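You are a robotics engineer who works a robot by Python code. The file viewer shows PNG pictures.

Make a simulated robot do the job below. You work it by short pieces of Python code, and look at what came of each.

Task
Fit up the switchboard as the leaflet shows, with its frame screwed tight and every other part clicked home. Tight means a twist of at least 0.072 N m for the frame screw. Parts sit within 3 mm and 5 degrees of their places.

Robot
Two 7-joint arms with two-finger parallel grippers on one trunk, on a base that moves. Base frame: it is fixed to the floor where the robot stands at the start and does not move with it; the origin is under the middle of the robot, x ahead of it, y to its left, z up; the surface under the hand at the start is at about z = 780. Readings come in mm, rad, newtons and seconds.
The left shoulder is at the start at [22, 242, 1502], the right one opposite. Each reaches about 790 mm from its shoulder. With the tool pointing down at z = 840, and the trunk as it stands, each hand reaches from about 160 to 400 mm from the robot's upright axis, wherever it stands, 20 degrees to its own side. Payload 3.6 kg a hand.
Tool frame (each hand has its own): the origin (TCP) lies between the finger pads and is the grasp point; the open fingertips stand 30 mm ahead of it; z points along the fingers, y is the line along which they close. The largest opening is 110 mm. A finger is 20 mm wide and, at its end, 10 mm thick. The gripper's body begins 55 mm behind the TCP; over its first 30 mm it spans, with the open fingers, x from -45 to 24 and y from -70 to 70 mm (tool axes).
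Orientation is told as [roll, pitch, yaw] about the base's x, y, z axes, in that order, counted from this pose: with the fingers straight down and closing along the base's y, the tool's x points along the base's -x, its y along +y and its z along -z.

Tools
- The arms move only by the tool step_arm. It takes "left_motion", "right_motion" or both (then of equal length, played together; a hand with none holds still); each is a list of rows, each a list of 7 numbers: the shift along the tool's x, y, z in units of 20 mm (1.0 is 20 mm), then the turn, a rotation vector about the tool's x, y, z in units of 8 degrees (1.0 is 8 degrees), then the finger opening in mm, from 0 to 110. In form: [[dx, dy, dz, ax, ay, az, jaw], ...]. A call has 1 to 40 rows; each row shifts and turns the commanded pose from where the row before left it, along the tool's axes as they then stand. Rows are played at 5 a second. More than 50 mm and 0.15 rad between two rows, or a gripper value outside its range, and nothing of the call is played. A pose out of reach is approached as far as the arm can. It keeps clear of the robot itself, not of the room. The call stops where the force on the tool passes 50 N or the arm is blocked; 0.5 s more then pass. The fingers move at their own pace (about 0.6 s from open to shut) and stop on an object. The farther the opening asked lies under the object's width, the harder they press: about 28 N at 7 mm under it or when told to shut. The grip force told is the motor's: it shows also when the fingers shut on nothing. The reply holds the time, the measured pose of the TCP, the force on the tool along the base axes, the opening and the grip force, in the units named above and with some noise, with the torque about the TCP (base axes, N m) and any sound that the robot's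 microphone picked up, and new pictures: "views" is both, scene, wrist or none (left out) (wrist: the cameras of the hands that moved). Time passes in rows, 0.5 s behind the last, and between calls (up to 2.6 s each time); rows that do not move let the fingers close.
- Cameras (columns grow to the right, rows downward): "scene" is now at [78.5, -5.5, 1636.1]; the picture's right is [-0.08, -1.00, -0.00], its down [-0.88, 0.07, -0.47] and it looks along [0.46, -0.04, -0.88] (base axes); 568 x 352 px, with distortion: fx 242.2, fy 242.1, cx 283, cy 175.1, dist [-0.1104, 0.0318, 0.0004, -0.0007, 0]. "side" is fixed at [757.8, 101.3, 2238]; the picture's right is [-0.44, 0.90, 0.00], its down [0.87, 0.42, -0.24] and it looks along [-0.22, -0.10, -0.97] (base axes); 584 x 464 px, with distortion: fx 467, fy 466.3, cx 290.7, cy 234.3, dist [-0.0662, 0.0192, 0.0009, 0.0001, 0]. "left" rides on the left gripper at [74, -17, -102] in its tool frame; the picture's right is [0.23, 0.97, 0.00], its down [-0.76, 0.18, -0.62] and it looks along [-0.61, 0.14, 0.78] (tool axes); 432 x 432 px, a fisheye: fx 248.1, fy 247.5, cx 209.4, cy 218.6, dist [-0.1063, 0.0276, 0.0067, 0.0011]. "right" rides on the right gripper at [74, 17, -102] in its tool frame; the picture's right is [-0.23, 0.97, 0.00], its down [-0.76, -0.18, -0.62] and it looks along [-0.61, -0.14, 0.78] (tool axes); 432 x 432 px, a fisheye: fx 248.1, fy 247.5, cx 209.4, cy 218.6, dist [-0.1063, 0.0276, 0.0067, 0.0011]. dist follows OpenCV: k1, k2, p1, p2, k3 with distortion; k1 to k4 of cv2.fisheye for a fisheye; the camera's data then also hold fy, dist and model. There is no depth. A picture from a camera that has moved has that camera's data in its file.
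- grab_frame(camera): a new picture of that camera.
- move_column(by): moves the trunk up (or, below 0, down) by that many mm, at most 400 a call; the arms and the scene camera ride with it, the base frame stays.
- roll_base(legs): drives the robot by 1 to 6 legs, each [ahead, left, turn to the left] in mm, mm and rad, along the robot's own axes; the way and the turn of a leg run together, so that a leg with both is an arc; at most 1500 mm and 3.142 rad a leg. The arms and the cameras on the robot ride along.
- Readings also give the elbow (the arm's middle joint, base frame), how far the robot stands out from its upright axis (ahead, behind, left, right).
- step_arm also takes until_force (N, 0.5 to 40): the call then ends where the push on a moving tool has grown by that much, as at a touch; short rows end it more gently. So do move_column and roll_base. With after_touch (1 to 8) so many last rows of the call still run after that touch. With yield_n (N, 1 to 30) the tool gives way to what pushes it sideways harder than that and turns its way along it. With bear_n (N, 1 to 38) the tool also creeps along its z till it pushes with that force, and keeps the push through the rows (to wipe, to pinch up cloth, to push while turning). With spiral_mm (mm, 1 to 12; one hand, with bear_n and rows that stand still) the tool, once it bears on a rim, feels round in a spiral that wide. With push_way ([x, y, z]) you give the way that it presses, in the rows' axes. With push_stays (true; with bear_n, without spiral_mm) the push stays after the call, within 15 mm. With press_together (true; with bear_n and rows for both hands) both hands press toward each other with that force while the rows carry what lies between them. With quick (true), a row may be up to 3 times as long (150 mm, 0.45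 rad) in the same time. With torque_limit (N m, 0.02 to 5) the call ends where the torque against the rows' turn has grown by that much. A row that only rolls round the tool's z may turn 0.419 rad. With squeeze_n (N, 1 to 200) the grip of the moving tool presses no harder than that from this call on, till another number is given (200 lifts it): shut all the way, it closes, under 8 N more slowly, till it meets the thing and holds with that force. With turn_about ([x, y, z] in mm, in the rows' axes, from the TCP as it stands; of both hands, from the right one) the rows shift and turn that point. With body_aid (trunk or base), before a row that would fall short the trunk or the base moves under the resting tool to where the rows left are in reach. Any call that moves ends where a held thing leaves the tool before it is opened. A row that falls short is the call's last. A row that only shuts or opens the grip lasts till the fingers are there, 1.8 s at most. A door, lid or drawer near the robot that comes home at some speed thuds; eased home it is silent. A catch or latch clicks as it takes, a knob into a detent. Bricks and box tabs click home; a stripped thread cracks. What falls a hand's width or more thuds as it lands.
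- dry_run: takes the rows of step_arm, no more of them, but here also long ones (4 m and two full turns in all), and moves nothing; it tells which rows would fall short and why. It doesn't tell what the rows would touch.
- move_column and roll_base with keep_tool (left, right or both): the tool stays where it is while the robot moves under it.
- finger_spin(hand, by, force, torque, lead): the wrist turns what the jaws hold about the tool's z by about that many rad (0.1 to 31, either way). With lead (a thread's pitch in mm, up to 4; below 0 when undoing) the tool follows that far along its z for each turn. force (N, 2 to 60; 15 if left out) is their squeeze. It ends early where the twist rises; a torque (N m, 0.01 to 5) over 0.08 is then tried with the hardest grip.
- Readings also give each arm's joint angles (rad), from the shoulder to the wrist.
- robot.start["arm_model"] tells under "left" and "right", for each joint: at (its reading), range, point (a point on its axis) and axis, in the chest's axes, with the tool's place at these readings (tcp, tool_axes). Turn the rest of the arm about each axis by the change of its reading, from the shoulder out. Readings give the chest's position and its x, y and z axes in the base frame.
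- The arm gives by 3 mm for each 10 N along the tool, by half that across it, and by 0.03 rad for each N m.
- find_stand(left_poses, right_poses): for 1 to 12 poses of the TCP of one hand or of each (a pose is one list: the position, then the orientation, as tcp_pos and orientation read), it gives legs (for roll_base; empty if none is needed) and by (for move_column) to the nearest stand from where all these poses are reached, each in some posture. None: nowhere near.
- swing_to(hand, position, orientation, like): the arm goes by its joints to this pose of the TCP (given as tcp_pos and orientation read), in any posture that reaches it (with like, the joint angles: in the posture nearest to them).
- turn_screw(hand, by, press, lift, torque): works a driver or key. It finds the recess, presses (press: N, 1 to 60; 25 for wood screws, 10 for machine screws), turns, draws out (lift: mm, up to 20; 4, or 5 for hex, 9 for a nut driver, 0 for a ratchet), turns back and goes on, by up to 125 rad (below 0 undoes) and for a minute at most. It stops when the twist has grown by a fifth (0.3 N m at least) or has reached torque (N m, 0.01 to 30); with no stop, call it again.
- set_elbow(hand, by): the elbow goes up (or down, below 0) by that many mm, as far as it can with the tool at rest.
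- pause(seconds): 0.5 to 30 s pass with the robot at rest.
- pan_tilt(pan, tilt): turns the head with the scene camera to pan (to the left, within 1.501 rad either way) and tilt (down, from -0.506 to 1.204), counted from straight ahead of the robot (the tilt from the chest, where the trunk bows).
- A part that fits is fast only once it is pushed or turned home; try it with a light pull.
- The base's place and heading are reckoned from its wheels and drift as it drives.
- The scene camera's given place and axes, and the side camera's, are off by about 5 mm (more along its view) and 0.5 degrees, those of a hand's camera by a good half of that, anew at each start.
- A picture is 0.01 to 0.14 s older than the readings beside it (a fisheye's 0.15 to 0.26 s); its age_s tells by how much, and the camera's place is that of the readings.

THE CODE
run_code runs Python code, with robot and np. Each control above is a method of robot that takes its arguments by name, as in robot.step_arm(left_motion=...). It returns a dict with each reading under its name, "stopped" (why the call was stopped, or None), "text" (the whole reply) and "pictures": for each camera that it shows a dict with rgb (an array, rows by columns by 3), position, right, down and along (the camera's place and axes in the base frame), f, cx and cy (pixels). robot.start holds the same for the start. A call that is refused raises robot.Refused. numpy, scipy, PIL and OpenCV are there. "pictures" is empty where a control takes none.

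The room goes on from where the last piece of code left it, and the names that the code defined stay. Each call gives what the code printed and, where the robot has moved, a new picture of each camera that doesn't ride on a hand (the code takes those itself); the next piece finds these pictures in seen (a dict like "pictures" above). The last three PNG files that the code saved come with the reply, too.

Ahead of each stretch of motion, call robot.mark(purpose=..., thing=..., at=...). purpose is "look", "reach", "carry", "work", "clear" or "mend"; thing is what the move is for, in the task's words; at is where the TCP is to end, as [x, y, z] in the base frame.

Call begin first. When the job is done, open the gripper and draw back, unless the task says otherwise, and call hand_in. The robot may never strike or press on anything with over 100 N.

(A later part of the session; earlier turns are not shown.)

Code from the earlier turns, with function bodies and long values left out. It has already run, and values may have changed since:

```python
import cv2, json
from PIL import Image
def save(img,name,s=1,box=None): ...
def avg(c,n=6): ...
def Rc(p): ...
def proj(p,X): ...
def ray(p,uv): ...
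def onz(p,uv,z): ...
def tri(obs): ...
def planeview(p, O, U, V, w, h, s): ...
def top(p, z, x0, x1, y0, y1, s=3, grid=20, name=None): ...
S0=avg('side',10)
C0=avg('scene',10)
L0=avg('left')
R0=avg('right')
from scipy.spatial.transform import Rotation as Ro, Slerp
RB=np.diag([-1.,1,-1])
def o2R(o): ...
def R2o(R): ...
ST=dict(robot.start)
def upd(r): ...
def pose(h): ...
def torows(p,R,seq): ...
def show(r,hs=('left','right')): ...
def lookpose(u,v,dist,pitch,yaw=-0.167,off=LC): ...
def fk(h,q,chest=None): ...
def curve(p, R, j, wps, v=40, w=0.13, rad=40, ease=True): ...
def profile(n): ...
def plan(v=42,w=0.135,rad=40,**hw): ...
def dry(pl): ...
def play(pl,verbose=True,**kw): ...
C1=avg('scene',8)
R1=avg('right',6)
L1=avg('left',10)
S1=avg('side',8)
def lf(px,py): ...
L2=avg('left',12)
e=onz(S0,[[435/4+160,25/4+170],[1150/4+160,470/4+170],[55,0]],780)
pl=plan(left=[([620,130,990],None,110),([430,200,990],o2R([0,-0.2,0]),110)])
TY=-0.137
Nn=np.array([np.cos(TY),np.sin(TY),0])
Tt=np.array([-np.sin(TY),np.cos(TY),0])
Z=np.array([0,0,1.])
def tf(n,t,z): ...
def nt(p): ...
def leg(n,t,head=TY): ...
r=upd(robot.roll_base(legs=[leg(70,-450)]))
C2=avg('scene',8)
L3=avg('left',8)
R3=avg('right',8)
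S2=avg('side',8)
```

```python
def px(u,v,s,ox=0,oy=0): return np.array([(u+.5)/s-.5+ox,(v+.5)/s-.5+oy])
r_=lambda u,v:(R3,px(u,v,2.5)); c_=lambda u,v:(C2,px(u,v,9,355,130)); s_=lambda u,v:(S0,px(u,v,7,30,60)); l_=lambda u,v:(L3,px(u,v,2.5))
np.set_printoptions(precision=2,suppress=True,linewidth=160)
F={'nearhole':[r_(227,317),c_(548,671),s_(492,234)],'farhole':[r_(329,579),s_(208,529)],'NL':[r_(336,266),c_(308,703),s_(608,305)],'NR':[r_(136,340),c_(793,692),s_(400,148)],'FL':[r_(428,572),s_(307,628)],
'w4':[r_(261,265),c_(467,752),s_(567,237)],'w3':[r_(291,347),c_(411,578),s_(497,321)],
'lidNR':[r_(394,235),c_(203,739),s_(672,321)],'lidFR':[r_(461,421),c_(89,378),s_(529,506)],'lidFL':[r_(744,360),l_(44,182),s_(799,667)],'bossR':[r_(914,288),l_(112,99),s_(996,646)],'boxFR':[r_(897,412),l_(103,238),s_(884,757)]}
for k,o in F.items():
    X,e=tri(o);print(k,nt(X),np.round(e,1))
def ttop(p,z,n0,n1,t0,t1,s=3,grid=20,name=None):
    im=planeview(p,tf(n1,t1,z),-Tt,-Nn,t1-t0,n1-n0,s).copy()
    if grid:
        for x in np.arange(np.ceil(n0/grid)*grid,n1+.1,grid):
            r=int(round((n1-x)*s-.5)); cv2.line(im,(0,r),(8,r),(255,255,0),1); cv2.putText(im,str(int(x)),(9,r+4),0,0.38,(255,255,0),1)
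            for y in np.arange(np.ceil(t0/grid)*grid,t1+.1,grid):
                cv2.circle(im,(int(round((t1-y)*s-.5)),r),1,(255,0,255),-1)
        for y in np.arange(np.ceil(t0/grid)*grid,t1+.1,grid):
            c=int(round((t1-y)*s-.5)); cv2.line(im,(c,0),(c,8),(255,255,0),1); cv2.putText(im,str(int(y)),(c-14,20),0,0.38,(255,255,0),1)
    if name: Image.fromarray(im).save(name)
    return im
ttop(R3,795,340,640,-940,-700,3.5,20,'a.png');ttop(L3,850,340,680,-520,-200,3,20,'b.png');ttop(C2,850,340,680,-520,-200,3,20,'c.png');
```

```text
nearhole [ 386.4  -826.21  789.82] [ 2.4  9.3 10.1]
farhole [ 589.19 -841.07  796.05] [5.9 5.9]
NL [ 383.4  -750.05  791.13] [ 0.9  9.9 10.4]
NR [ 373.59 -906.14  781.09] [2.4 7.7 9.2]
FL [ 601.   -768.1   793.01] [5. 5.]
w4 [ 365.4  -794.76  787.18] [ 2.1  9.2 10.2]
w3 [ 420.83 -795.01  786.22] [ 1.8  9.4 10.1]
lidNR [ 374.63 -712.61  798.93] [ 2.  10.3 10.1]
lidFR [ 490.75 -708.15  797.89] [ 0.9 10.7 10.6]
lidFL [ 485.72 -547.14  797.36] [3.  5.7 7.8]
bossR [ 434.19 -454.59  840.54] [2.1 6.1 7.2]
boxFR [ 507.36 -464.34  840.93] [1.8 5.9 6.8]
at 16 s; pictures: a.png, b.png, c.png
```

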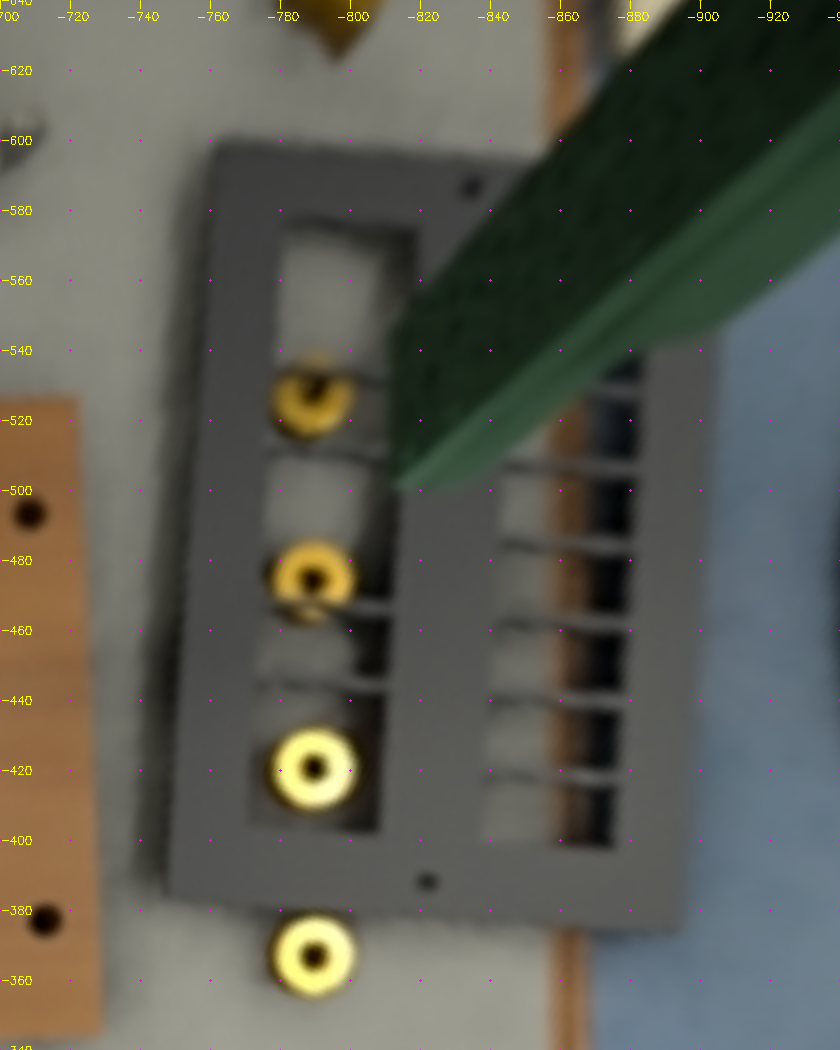

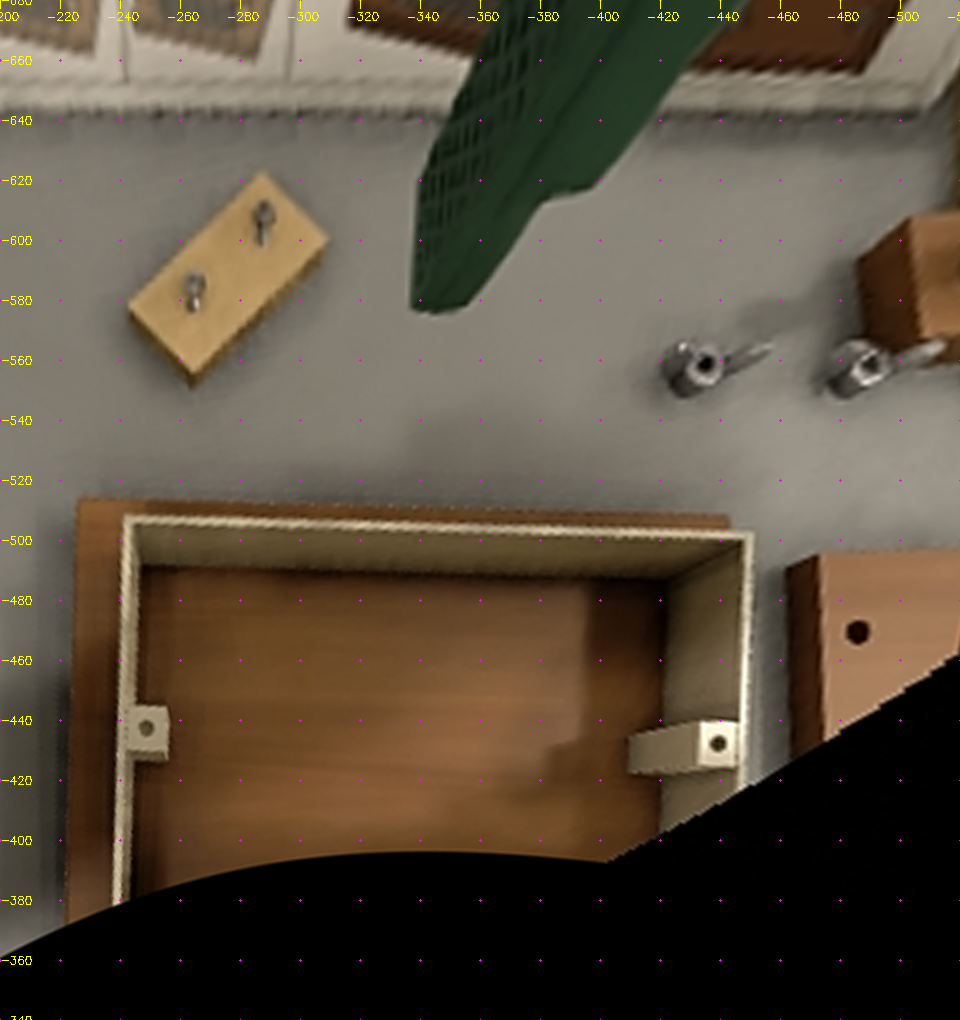

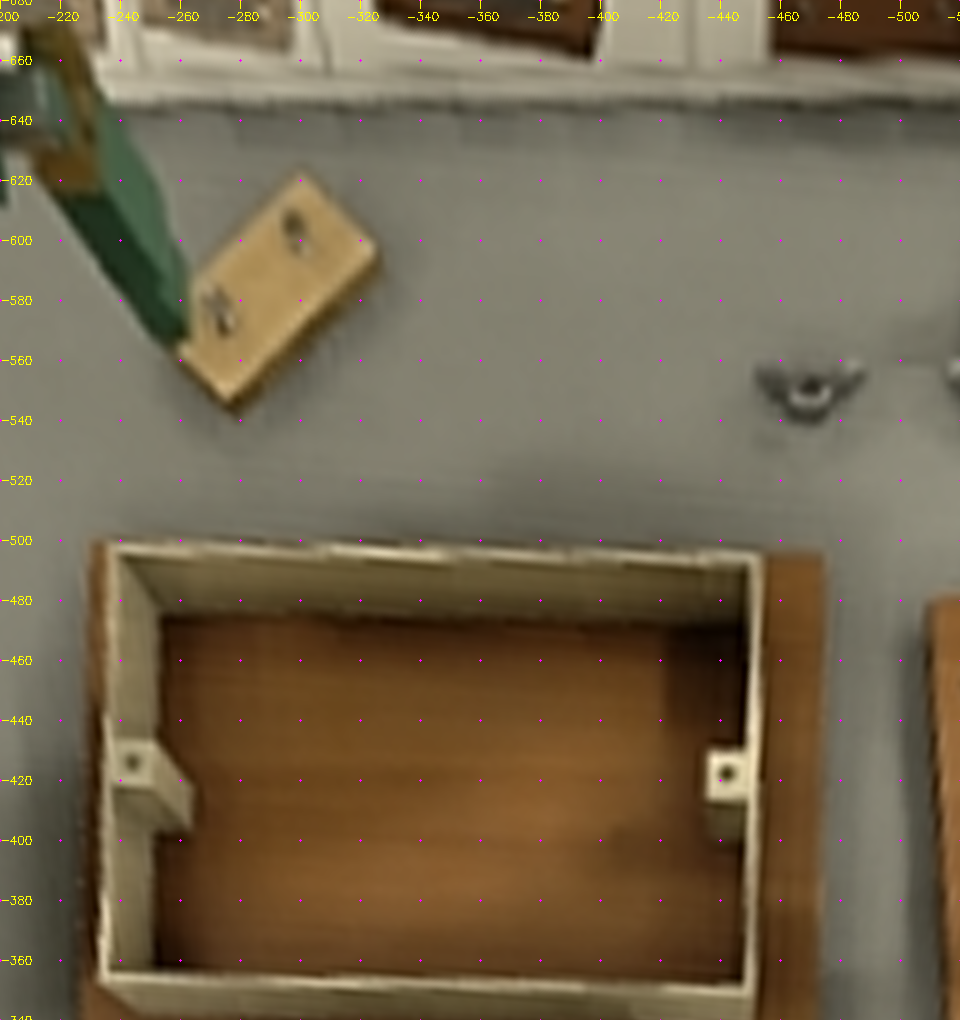

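```python
def Ryaw(a,roll=0,pitch=0): return Ro.from_euler('z',TY+a).as_matrix()@Ro.from_euler('xy',[roll,pitch]).as_matrix()@RB
pl=plan(right=[(tf(491,-835,885),Ryaw(-0.07),110)]);print(len(pl['right']),dry(pl))
robot.mark(purpose='reach',thing='frame',at=tf(491,-835,815).tolist())
r=play(pl)
R4=avg('right',10);C3=avg('scene',6)
save(R4['rgb'],'a.png',2.5,(0,0,432,300));ttop(R4,792,350,630,-930,-720,4,20,'b.png');
```

```text
8 every row is in reach
t 17.9 stopped: None
  right [371.8, -893.3, 885.1] [0.004, 0.001, -0.202] F [-0.8, 0.1, 0.6] T [0.01, 0.01, -0.02] w 110.0 g 0.0
  | right joints allow a turn about the tool's z of: [1.745, -4.014]
at 18 s; pictures: scene, side, a.png, b.png
```

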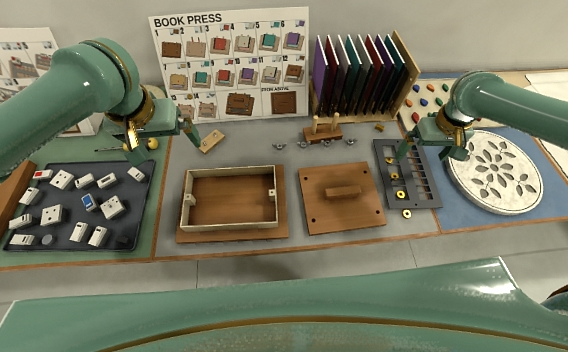

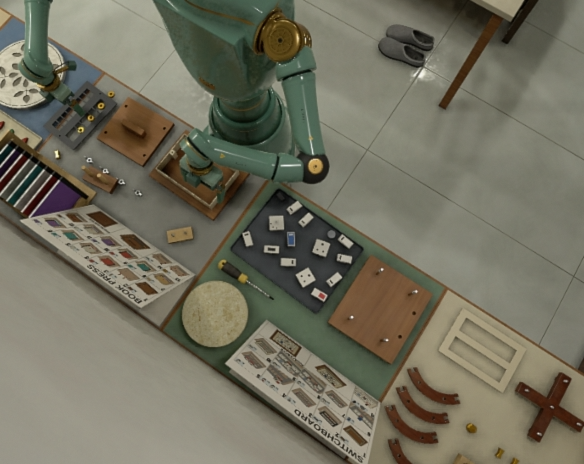

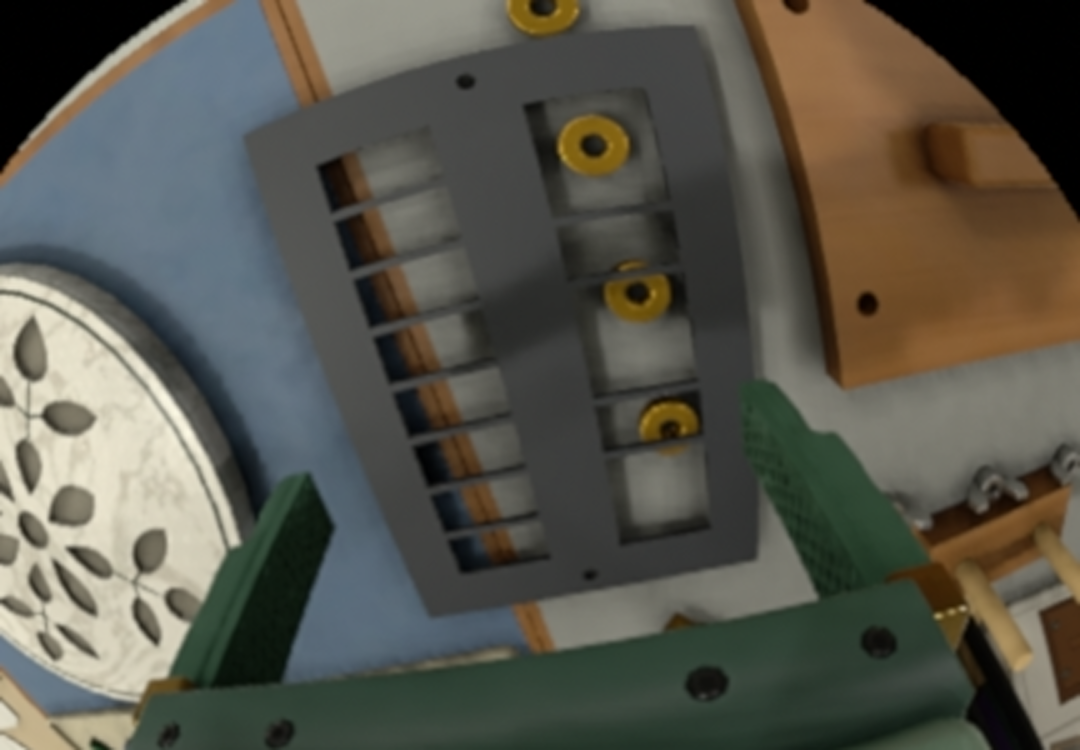

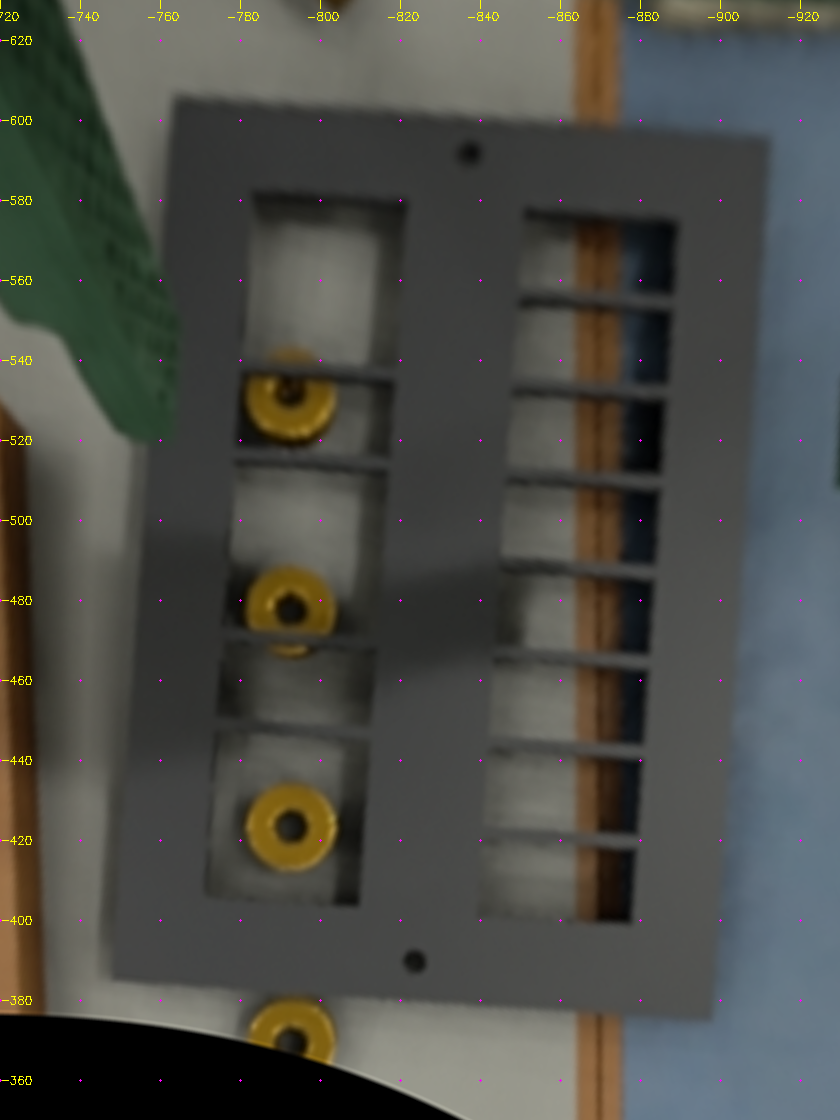

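```python
def rp(p,z,n1,t1,s):
    return lambda u,v:(p,proj(p,tf(n1-(v+.5)/s,t1-(u+.5)/s,z))[0])
a3=rp(R3,795,640,-700,3.5);a4=rp(R4,792,630,-720,4)
FR={'nh':[a3(427,882),a4(414,961)],'fh':[a3(471,187),a4(469,153)],'NL':[a3(168,897),a4(112,979)],'NR':[a3(680,935),a4(711,1021)],'FL':[a3(218,138),a4(175,95)],
'5NR':[a3(379,833),a4(358,906)],'5FR':[a3(419,229),a4(408,202)],'8NR':[a3(612,849),a4(632,923)],'w3':[a3(314,768),a4(291,826)],'w2':[a3(313,579),a4(291,609)],'lidFR':[r_(461,421),(R4,px(867,304,2.5))],
'joint':[a3(578,1000),a4(598,1078)]}
for k,o in FR.items():
    X,e=tri(o);print(k,nt(X),np.round(e,1))
def enh(im,lo,hi): return np.clip((im.astype(float)-lo)/(hi-lo)*255,0,255).astype(np.uint8)
save(enh(ttop(R3,792,350,630,-930,-720,4,0),20,150),'a.png')
save(enh(C3['rgb'],10,160),'b.png',10,(360,125,455,225))
```

```text
nh [ 388.91 -823.96  791.31] [0.7 0.7]
fh [ 589.89 -837.08  792.29] [1.1 1.1]
NL [ 384.53 -748.65  792.72] [0.8 0.8]
NR [ 373.49 -899.73  788.18] [0.3 0.3]
FL [ 604.09 -763.99  792.39] [1.2 1.2]
5NR [ 402.87 -809.84  791.98] [0.5 0.5]
5FR [ 577.7  -821.95  792.34] [1.1 1.1]
8NR [ 398.51 -879.28  789.04] [0.4 0.4]
w3 [ 422.69 -792.76  788.54] [0.8 0.8]
w2 [ 477.83 -792.66  788.62] [0.8 0.8]
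lidFR [ 492.98 -707.96  797.46] [1.1 1.1]
joint [ 355.73 -873.65  781.55] [1.8 1.8]
at 18 s; pictures: a.png, b.png
```

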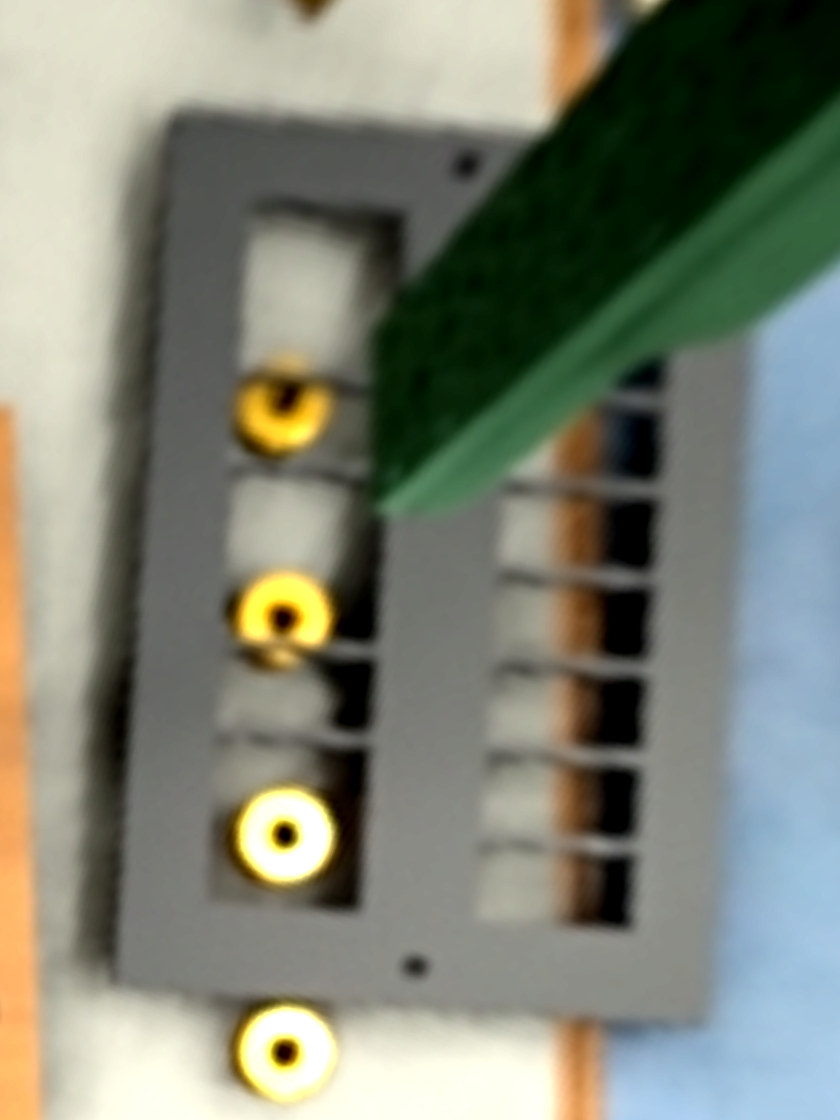

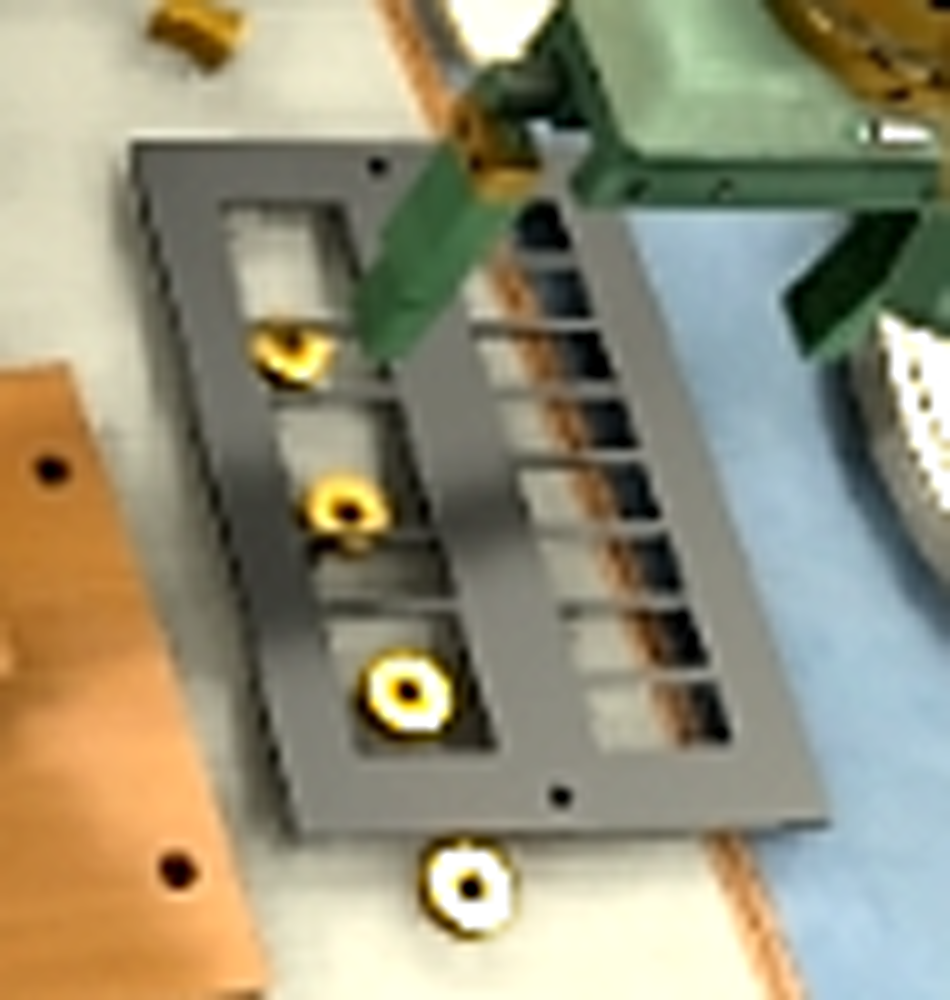

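```python
CAMT={'left':(np.array([74,-17,-102.]),np.array([[0.23,0.97,0],[-0.76,0.18,-0.62],[-0.61,0.14,0.78]])),'right':(np.array([74,17,-102.]),np.array([[-0.23,0.97,0],[-0.76,-0.18,-0.62],[-0.61,-0.14,0.78]]))}
for h in['left','right']:
    acc=[];accR=[]
    for i in range(6):
        r=robot.grab_frame(camera=h);p=r['pictures'][h]
        if i==0: print(r.keys(), r['text'][:300])
        P_,R_=pose(h);acc.append(R_.T@(p['position']-P_));accR.append(R_.T@Rc(p))
    print(h,np.mean(acc,0),np.std(acc,0));print(np.round(np.mean(accR,0).T,4).tolist())
def fingerpts(w):
    o=[]
    for sy in(1,-1):
        for x in(10,-10):
            for y in(0,10):
                for z in (30,):o.append([x,sy*(w/2+y),z])
    return np.array(o,float)
def overlay(p,X,s,box,name,col=(255,0,0),gain=1):
    a=np.clip(p['rgb'][box[1]:box[3],box[0]:box[2]]*float(gain),0,255).astype(np.uint8);a=cv2.resize(a,None,fx=s,fy=s,interpolation=cv2.INTER_CUBIC)
    for u,v in proj(p,X):
        cv2.circle(a,(int(round((u-box[0]+.5)*s-.5)),int(round((v-box[1]+.5)*s-.5))),2,col,-1)
    Image.fromarray(a).save(name)
for h,p,nm in[('right',R4,'a.png'),('left',L3,'b.png')]:
    P_,R_=pose(h);X=fingerpts(110)@R_.T+P_
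    overlay(p,X,5,(70,130,350,250),nm,gain=1.8)
```

```text
dict_keys(['stopped', 'text', 'taken', 'pictures']) taken
left [  73.13  -17.69 -102.36] [0. 0. 0.]
[[0.2262, 0.9741, -0.0004], [-0.7637, 0.1771, -0.6208], [-0.6046, 0.1407, 0.784]]
dict_keys(['stopped', 'text', 'taken', 'pictures']) taken
right [  72.62   15.07 -104.27] [0. 0. 0.]
[[-0.2288, 0.9735, -0.0011], [-0.7611, -0.1796, -0.6233], [-0.6069, -0.1418, 0.782]]
at 18 s; pictures: a.png, b.png
```

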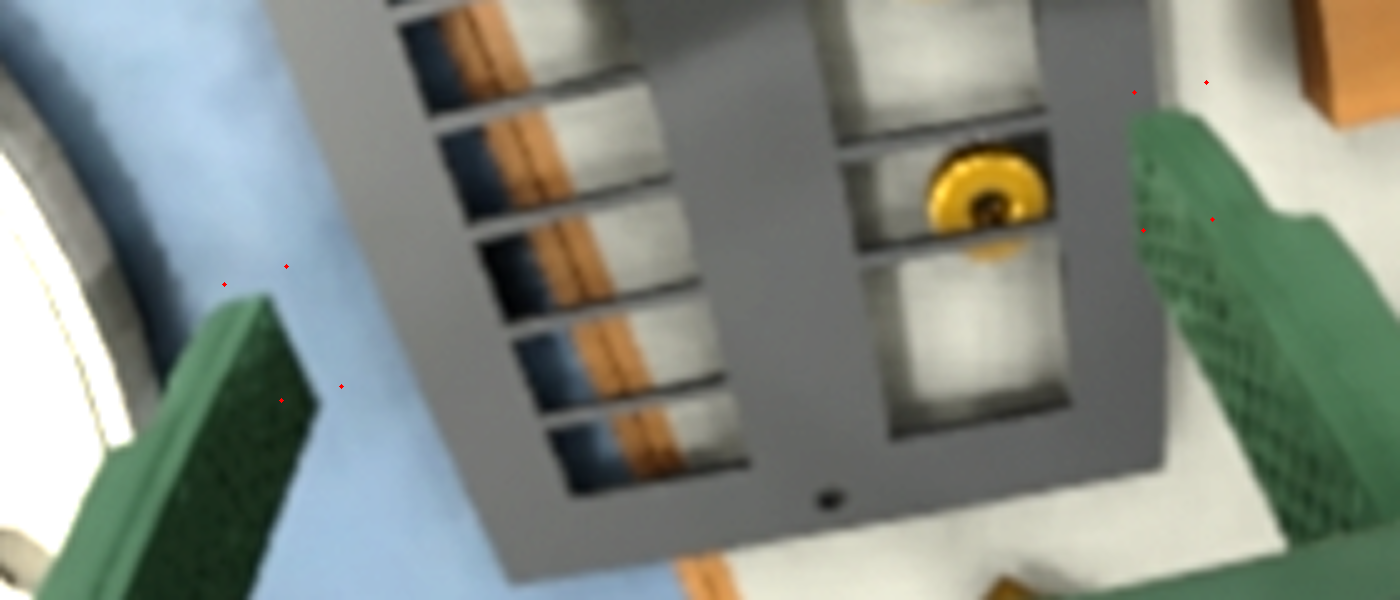

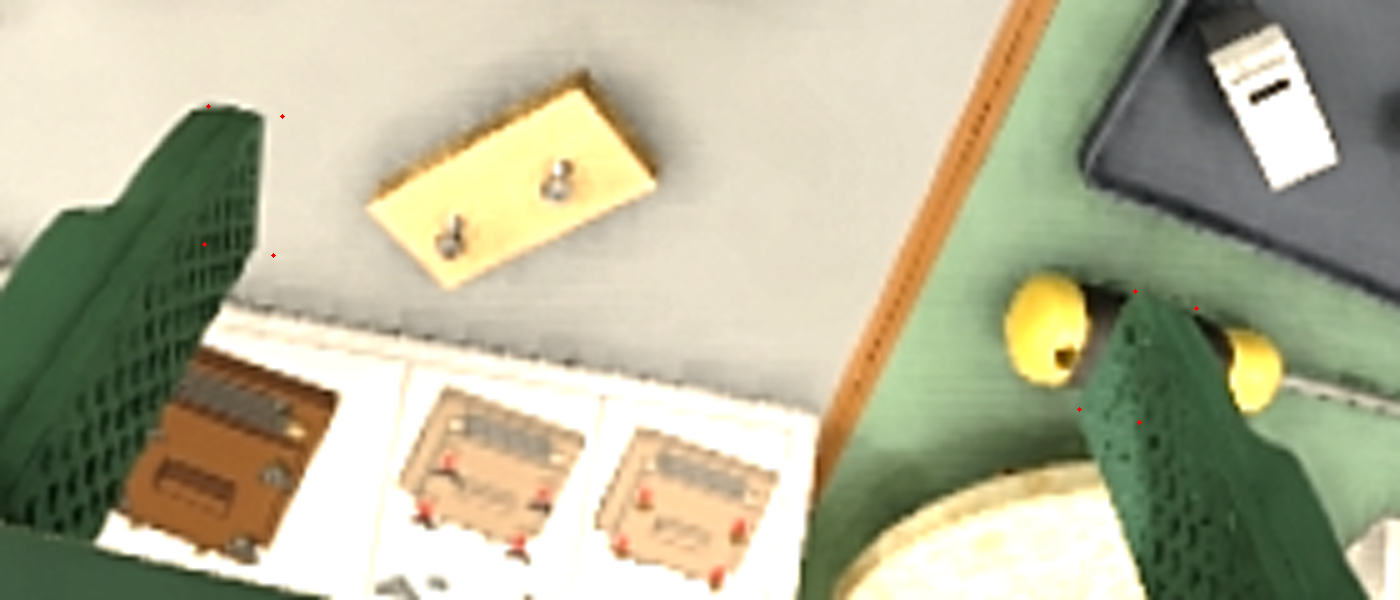

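```python
from scipy.optimize import least_squares
def offs(p,pos,ori):
    R_=o2R(ori);return R_.T@(p['position']-np.array(pos)),R_.T@Rc(p)
s0=robot.start
OF={'left':[offs(L0,s0['left_tcp_pos'],s0['left_orientation']),offs(L1,[641.4,206.7,1087.2],[0.003,-0.696,-0.169]),offs(L2,[728.7,107.0,924.5],[-0.006,-0.749,-0.159]),offs(L3,[459.2,-310.6,988.5],[0.002,-0.205,-0.136])],
'right':[offs(R0,s0['right_tcp_pos'],s0['right_orientation']),offs(R1,[356.3,-206.9,1003.8],[-0.001,-0.001,0]),offs(R3,[328.6,-705.3,1003.1],[-0.001,0.001,-0.136]),offs(R4,[371.8,-893.3,885.1],[0.004,0.001,-0.202])]}
REP={}
for h in OF:
    print(h,np.array([o[0] for o in OF[h]]))
    m=Ro.from_matrix([o[1] for o in OF[h]]);REP[h]=(np.mean([o[0] for o in OF[h]],0),m.mean().as_matrix())
    print((m*m.mean().inv()).as_rotvec()*1000)
for p in(L0,L1,L2,L3):p['cam']='left'
for p in(R0,R1,R3,R4):p['cam']='right'
for p in(C0,C1,C2,C3):p['cam']='scene'
for p in(S0,S1,S2):p['cam']='side'
def toolof(p):
    o,M=REP[p['cam']];R_=Rc(p)@M.T;return p['position']-R_@o,R_
DEL={c:np.zeros(6) for c in['left','right','scene','side']}
def cor(p,D=None):
    if p.get('cor'): p=p['raw']
    d=(D or DEL)[p['cam']];R_=Rc(p);q=dict(p);q['position']=p['position']+R_@d[:3];M=R_@Ro.from_rotvec(d[3:]).as_matrix()
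    q['right'],q['down'],q['along']=M.T;q['cor']=True;q['raw']=p;return q
FT={'right':(R4,[([10,55,30],px(1128,119,5,70,130)),([-10,55,30],px(1138,252,5,70,130)),([10,-55,30],px(268,294,5,70,130)),([-10,-55,30],px(320,403,5,70,130))]),
'left':(L3,[([10,-55,30],px(265,117,5,70,130)),([-10,-55,30],px(258,245,5,70,130)),([10,55,30],px(1137,291,5,70,130)),([-10,55,30],px(1080,402,5,70,130))])}
OBS={k:list(v) for k,v in FR.items() if k!='joint'}
OBS['nh']+=[c_(548,671),s_(492,234)];OBS['NL']+=[c_(308,703),s_(608,305)];OBS['w3']+=[c_(411,578),s_(497,321)];OBS['fh']+=[s_(208,529),(C3,px(377,166,10,360,125))]
OBS['lidFR']+=[c_(89,378),s_(529,506)]
for k in['w4','lidNR','lidFL','bossR','boxFR']:OBS[k]=list(F[k])
cc=rp(C2,850,680,-200,3);ll=rp(L3,850,680,-200,3)
OBS['bossR']+=[cc(727,773)];OBS['bossL']=[cc(133,763),ll(146,729)];OBS['boxFR']+=[cc(762,553)];OBS['boxFL']=[cc(107,543),ll(124,515)]
OBS['blk']=[cc(304,171),ll(263,172)];OBS['blk2']=[cc(380,246),ll(328,238)]
def BA(OBS,sig={'left':.5,'right':.5,'scene':.4,'side':.5}):
    keys=list(OBS);cams=['left','right','scene','side']
    X0=np.array([tri([(cor(p),uv) for p,uv in OBS[k]])[0] for k in keys])
    def res(x):
        D={c:x[6*i:6*i+6]*[1,1,1,.001,.001,.001] for i,c in enumerate(cams)};X=x[24:].reshape(-1,3);o=[];cache={}
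        for k,Xk in zip(keys,X):
            for p,uv in OBS[k]:
                if id(p) not in cache: cache[id(p)]=cor(p,D)
                o+=list((proj(cache[id(p)],Xk)[0]-uv)/sig[p['cam']])
        for h,(p,ls) in FT.items():
            P_,R_=toolof(p);q=cor(p,D)
            for Xt,uv in ls:o+=list((proj(q,P_+R_@np.array(Xt))[0]-uv)/.7)
        for i,c in enumerate(cams):
            s=[2,2,2,4,4,4] if i<2 else [6,6,8,8,8,8]
            o+=list(x[6*i:6*i+6]/s)
        return np.array(o)
    sol=least_squares(res,np.r_[np.concatenate([DEL[c]*[1,1,1,1000,1000,1000] for c in cams]),X0.ravel()],loss='soft_l1')
    for i,c in enumerate(cams):DEL[c]=sol.x[6*i:6*i+6]*[1,1,1,.001,.001,.001];print(c,sol.x[6*i:6*i+6])
    print('rms',np.sqrt(np.mean(sol.fun**2)))
    for h in REP: print(h,'true in tool',REP[h][0]+REP[h][1]@DEL[h][:3])
    return dict(zip(keys,sol.x[24:].reshape(-1,3)))
PT=BA(OBS)
for k in PT:print(k,nt(PT[k]))
```

```text
left [[  72.88  -17.57 -102.9 ]
 [  75.27  -18.06 -101.9 ]
 [  73.94  -16.78 -101.  ]
 [  74.15  -16.71 -102.06]]
[[-0.42  0.88 -1.81]
 [-0.1  -0.9   0.1 ]
 [-0.4  -1.23  0.34]
 [ 0.92  1.25  1.37]]
right [[  73.5    15.5  -104.29]
 [  73.6    15.5  -104.29]
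 [  73.58   16.08 -104.34]
 [  72.62   15.07 -104.27]]
[[ 0.19  0.32 -0.9 ]
 [-0.09  0.33 -0.72]
 [ 0.6   0.41  0.  ]
 [-0.7  -1.07  1.62]]
left [ 0.07 -0.25  2.66  0.84 -1.38 -1.57]
right [  1.49  -4.33   2.45 -11.     1.18  -1.09]
scene [ 2.72 -1.3   7.85  9.76  6.78  1.14]
side [ 2.86  2.61 -1.26 -3.97  4.64 -1.56]
rms 0.6045979247509129
left true in tool [ 72.65 -16.88 -99.74]
right true in tool [ 74.8   17.41 -99.68]
nh [ 390.42 -822.22  788.81]
fh [ 591.71 -835.54  789.8 ]
NL [ 386.23 -747.45  788.88]
NR [ 375.45 -896.61  787.04]
FL [ 605.8  -762.38  790.03]
5NR [ 404.29 -808.28  789.4 ]
5FR [ 579.39 -820.42  789.88]
8NR [ 400.05 -876.57  787.88]
w3 [ 424.08 -791.31  785.66]
w2 [ 478.96 -791.16  786.06]
lidFR [ 494.36 -706.47  793.89]
w4 [ 368.78 -790.31  786.97]
lidNR [ 378.43 -711.03  793.66]
lidFL [ 487.29 -542.42  793.  ]
bossR [ 435.78 -449.96  835.21]
boxFR [ 509.44 -460.04  836.09]
bossL [ 440.47 -248.14  834.81]
boxFL [ 514.33 -240.67  838.11]
blk [ 678.33 -294.46  792.86]
blk2 [ 652.25 -321.87  791.19]
at 18 s; pictures: none, as the robot has not moved
```

```python
def pic(c,n=6):
    p=avg(c,n);p['cam']=c;return cor(p)
fc=(PT['nh']+PT['fh'])/2;d=PT['fh']-PT['nh'];fa=np.arctan2(d@Tt,d@Nn);print(nt(fc),fa)
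fu=Nn*np.cos(fa)+Tt*np.sin(fa);fv=np.cross(Z,fu)
g=fc+7*fu-30.1*fv;g[2]=832
Rg=Ryaw(fa)
robot.mark(purpose='reach',thing='frame',at=[g[0],g[1],811])
r=play(plan(right=[(g,Rg,98)],v=25));print(g)
R5=pic('right',8)
P_,R_=toolof(R5);print(P_,R2o(R_))
X=fingerpts(98)@R_.T+P_;X2=X.copy();X2[:,2]=789
overlay(R5,np.r_[X,X2],4,(60,60,360,280),'a.png',gain=1.5)
im=ttop(R5,789,420,610,-930,-730,5,20)
for q in nt(X): cv2.circle(im,(int((-730-q[1])*5),int((610-q[0])*5)),3,(255,0,0),-1)
save(enh(im,0,170),'b.png')
```

```text
[ 491.06 -828.88  789.3 ] -0.06610797453643578
t 19.9 stopped: None
  right [374.4, -919.3, 831.3] [-0.003, 0.001, -0.203] F [0.1, 0.6, 0.4] T [-0.02, -0.01, 0.02] w 98.8 g 0.1
  | right joints allow a turn about the tool's z of: [1.92, -3.84]
[ 374.04 -919.07  832.  ]
[ 372.57 -914.55  827.75] [-0.   -0.01 -0.2 ]
at 20 s; pictures: scene, side, a.png, b.png
```

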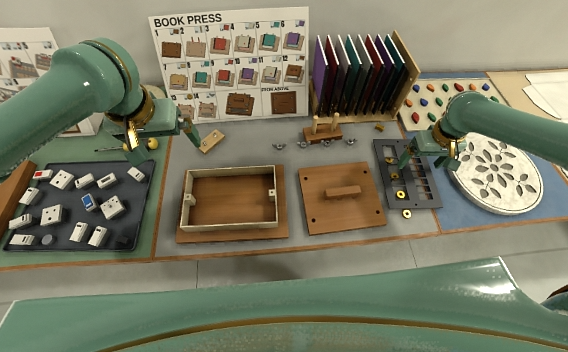

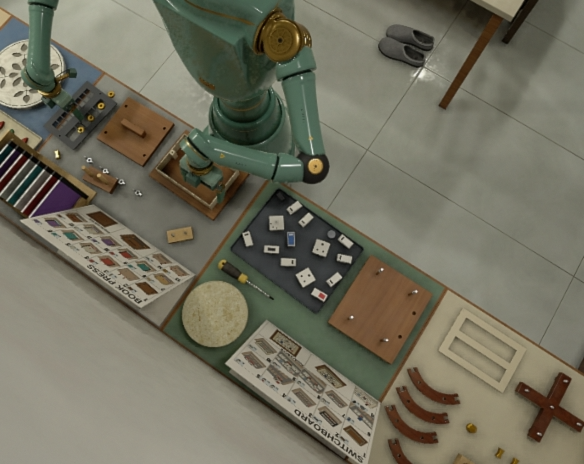

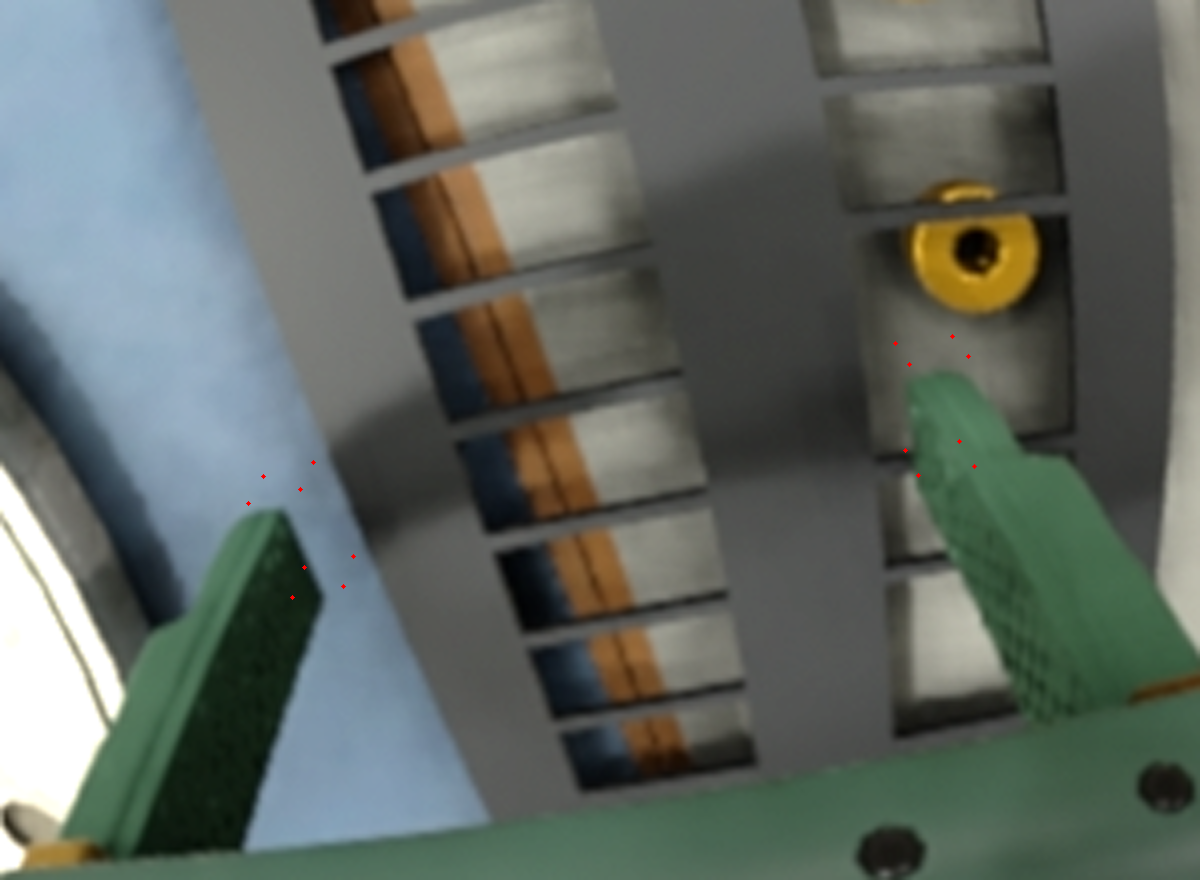

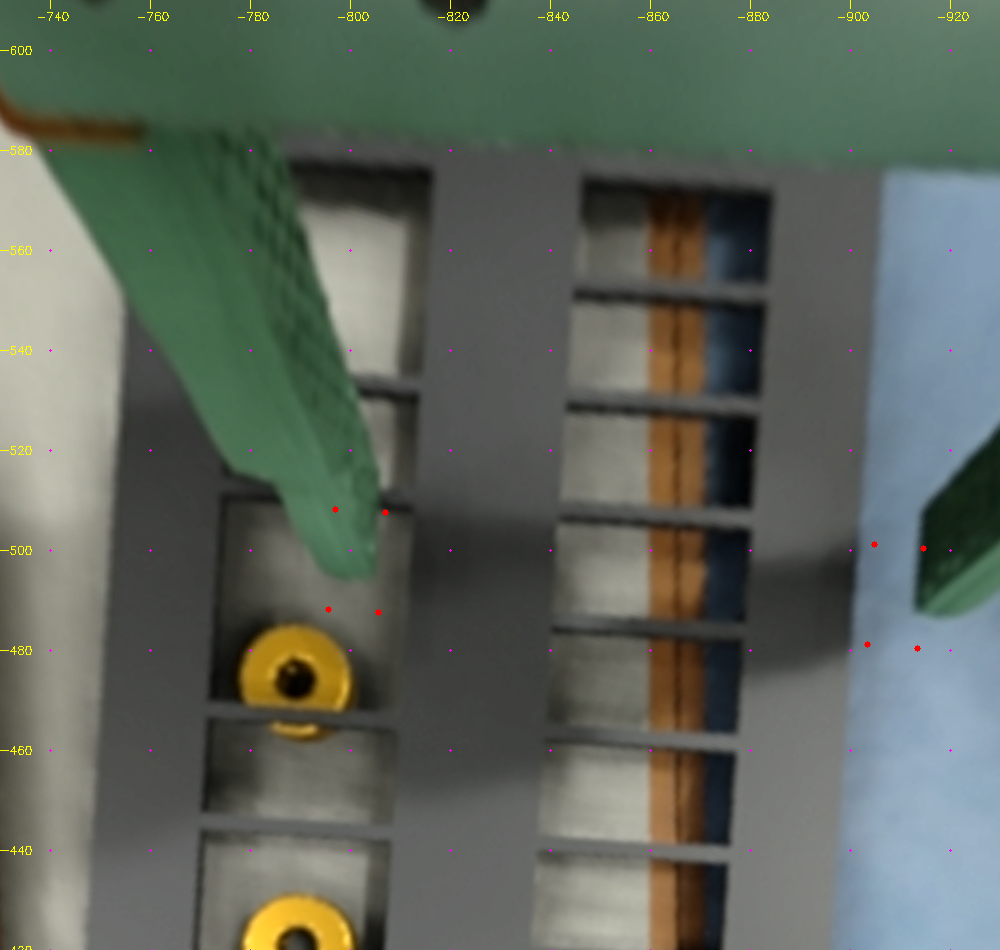

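```python
def toolof(p):
    p=p.get('raw',p);o,M=REP[p['cam']];R_=Rc(p)@M.T;return p['position']-R_@o,R_
R6=pic('right',8)
print(R5['raw']['position'],R6['raw']['position'],R5['age_s'],R6['age_s'],toolof(R6)[0])
print(cv2.phaseCorrelate(R5['rgb'][10:140,100:330].mean(2),R6['rgb'][10:140,100:330].mean(2)))
P_,R_=toolof(R6)
X=fingerpts(98.8)@R_.T+P_
im=ttop(R6,789,380,610,-930,-730,5,20)
for q in nt(X): cv2.circle(im,(int((-730-q[1])*5),int((610-q[0])*5)),3,(255,0,0),-1)
save(enh(im,0,170),'b.png')
```

```text
[ 304.1 -886.   935.9] [ 304.1 -886.   935.9] 0.226 0.226 [ 372.54 -916.33  831.54]
((-0.005015349652225609, 0.49705332088426246), 1.0012149988129835)
at 20 s; pictures: b.png
```

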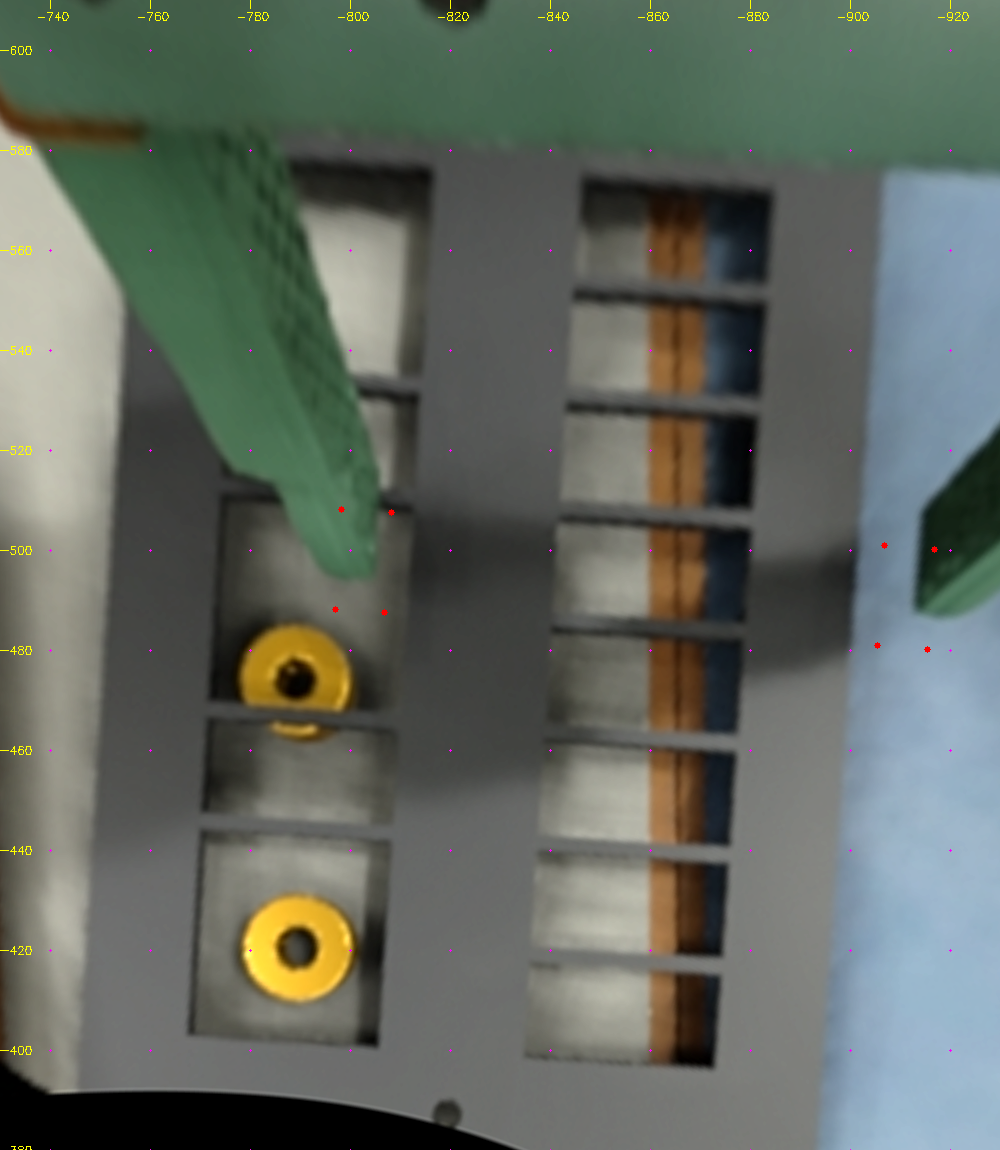

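```python
print(ST['right_tcp_pos'],fk('right',ST['right_joint angles'])[0],ST['chest position'],ST['robot x, y, heading'])
r=upd(robot.pause(seconds=0.5));show(r,['right'])
print(ST['right_tcp_pos'],fk('right',ST['right_joint angles'])[0],ST['chest position'],ST['robot x, y, heading'])
R7=pic('right',8);print(R7['raw']['position'],toolof(R7)[0],R2o(toolof(R7)[1])*1000,R7['age_s'])
print(cv2.phaseCorrelate(R7['rgb'][10:138,100:332].mean(2),R6['rgb'][10:138,100:332].mean(2)))
```

```text
[374.4, -919.3, 831.3] [ 373.77 -919.4   831.77] [43.0, -456.2, 1236.1] [6.2, -453.3, -0.134]
t 20.4 stopped: None
  right [374.6, -919.4, 831.7] [-0.003, 0.001, -0.203] F [-0.5, -0.3, -0.6] T [0.01, 0.0, -0.01] w 98.8 g 0.1
[374.6, -919.4, 831.7] [ 373.57 -919.18  831.77] [43.0, -456.2, 1236.1] [6.2, -453.3, -0.134]
[ 304.3 -886.2  936.3] [ 372.71 -916.53  831.92] [  -2.67    1.73 -204.32] 0.236
((-0.20518596906872233, -0.8441764173772413), 0.9253582611484198)
at 20 s; pictures: scene, side
```

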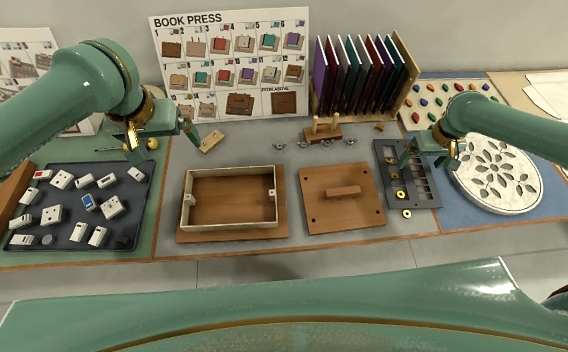

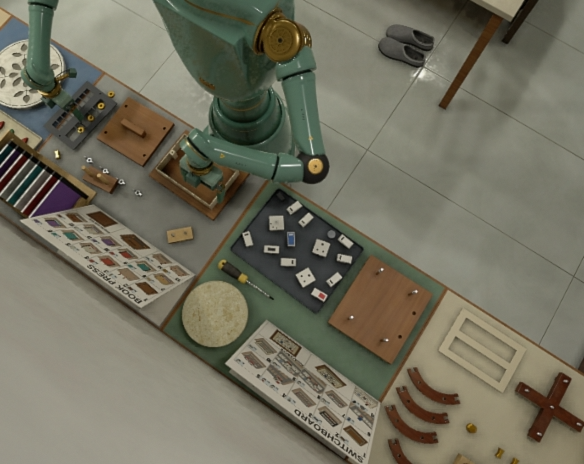

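```python
NOM={'left':(np.array([74,-17,-102.]),REP['left'][1]),'right':(np.array([74,17,-102.]),REP['right'][1])}
def settool(p,pos,ori):
    p=p.get('raw',p);h=p['cam'];P_,R_=np.array(pos,float),o2R(ori);p['tool']=(P_,R_)
    p['position']=P_+R_@NOM[h][0];p['right'],p['down'],p['along']=(R_@NOM[h][1]).T
settool(L0,s0['left_tcp_pos'],s0['left_orientation']);settool(L1,[641.4,206.7,1087.2],[0.003,-0.696,-0.169]);settool(L2,[728.7,107.0,924.5],[-0.006,-0.749,-0.159]);settool(L3,[459.2,-310.6,988.5],[0.002,-0.205,-0.136])
settool(R0,s0['right_tcp_pos'],s0['right_orientation']);settool(R1,[356.3,-206.9,1003.8],[-0.001,-0.001,0]);settool(R3,[328.6,-705.3,1003.1],[-0.001,0.001,-0.136]);settool(R4,[371.8,-893.3,885.1],[0.004,0.001,-0.202])
settool(R7,ST['right_tcp_pos'],ST['right_orientation'])
REP=NOM
def toolof(p): return p.get('raw',p)['tool']
def pic(c,n=6):
    p=avg(c,n);p['cam']=c
    if c in NOM: settool(p,ST[c+'_tcp_pos'],ST[c+'_orientation'])
    return cor(p)
DEL['left']=np.zeros(6);DEL['right']=np.zeros(6)
R7=cor(R7)
save(enh(ttop(R7,789,380,610,-930,-730,5,20),0,170),'b.png')
a7=rp(R7,789,610,-730,5)
```

```text
at 20 s; pictures: b.png
```

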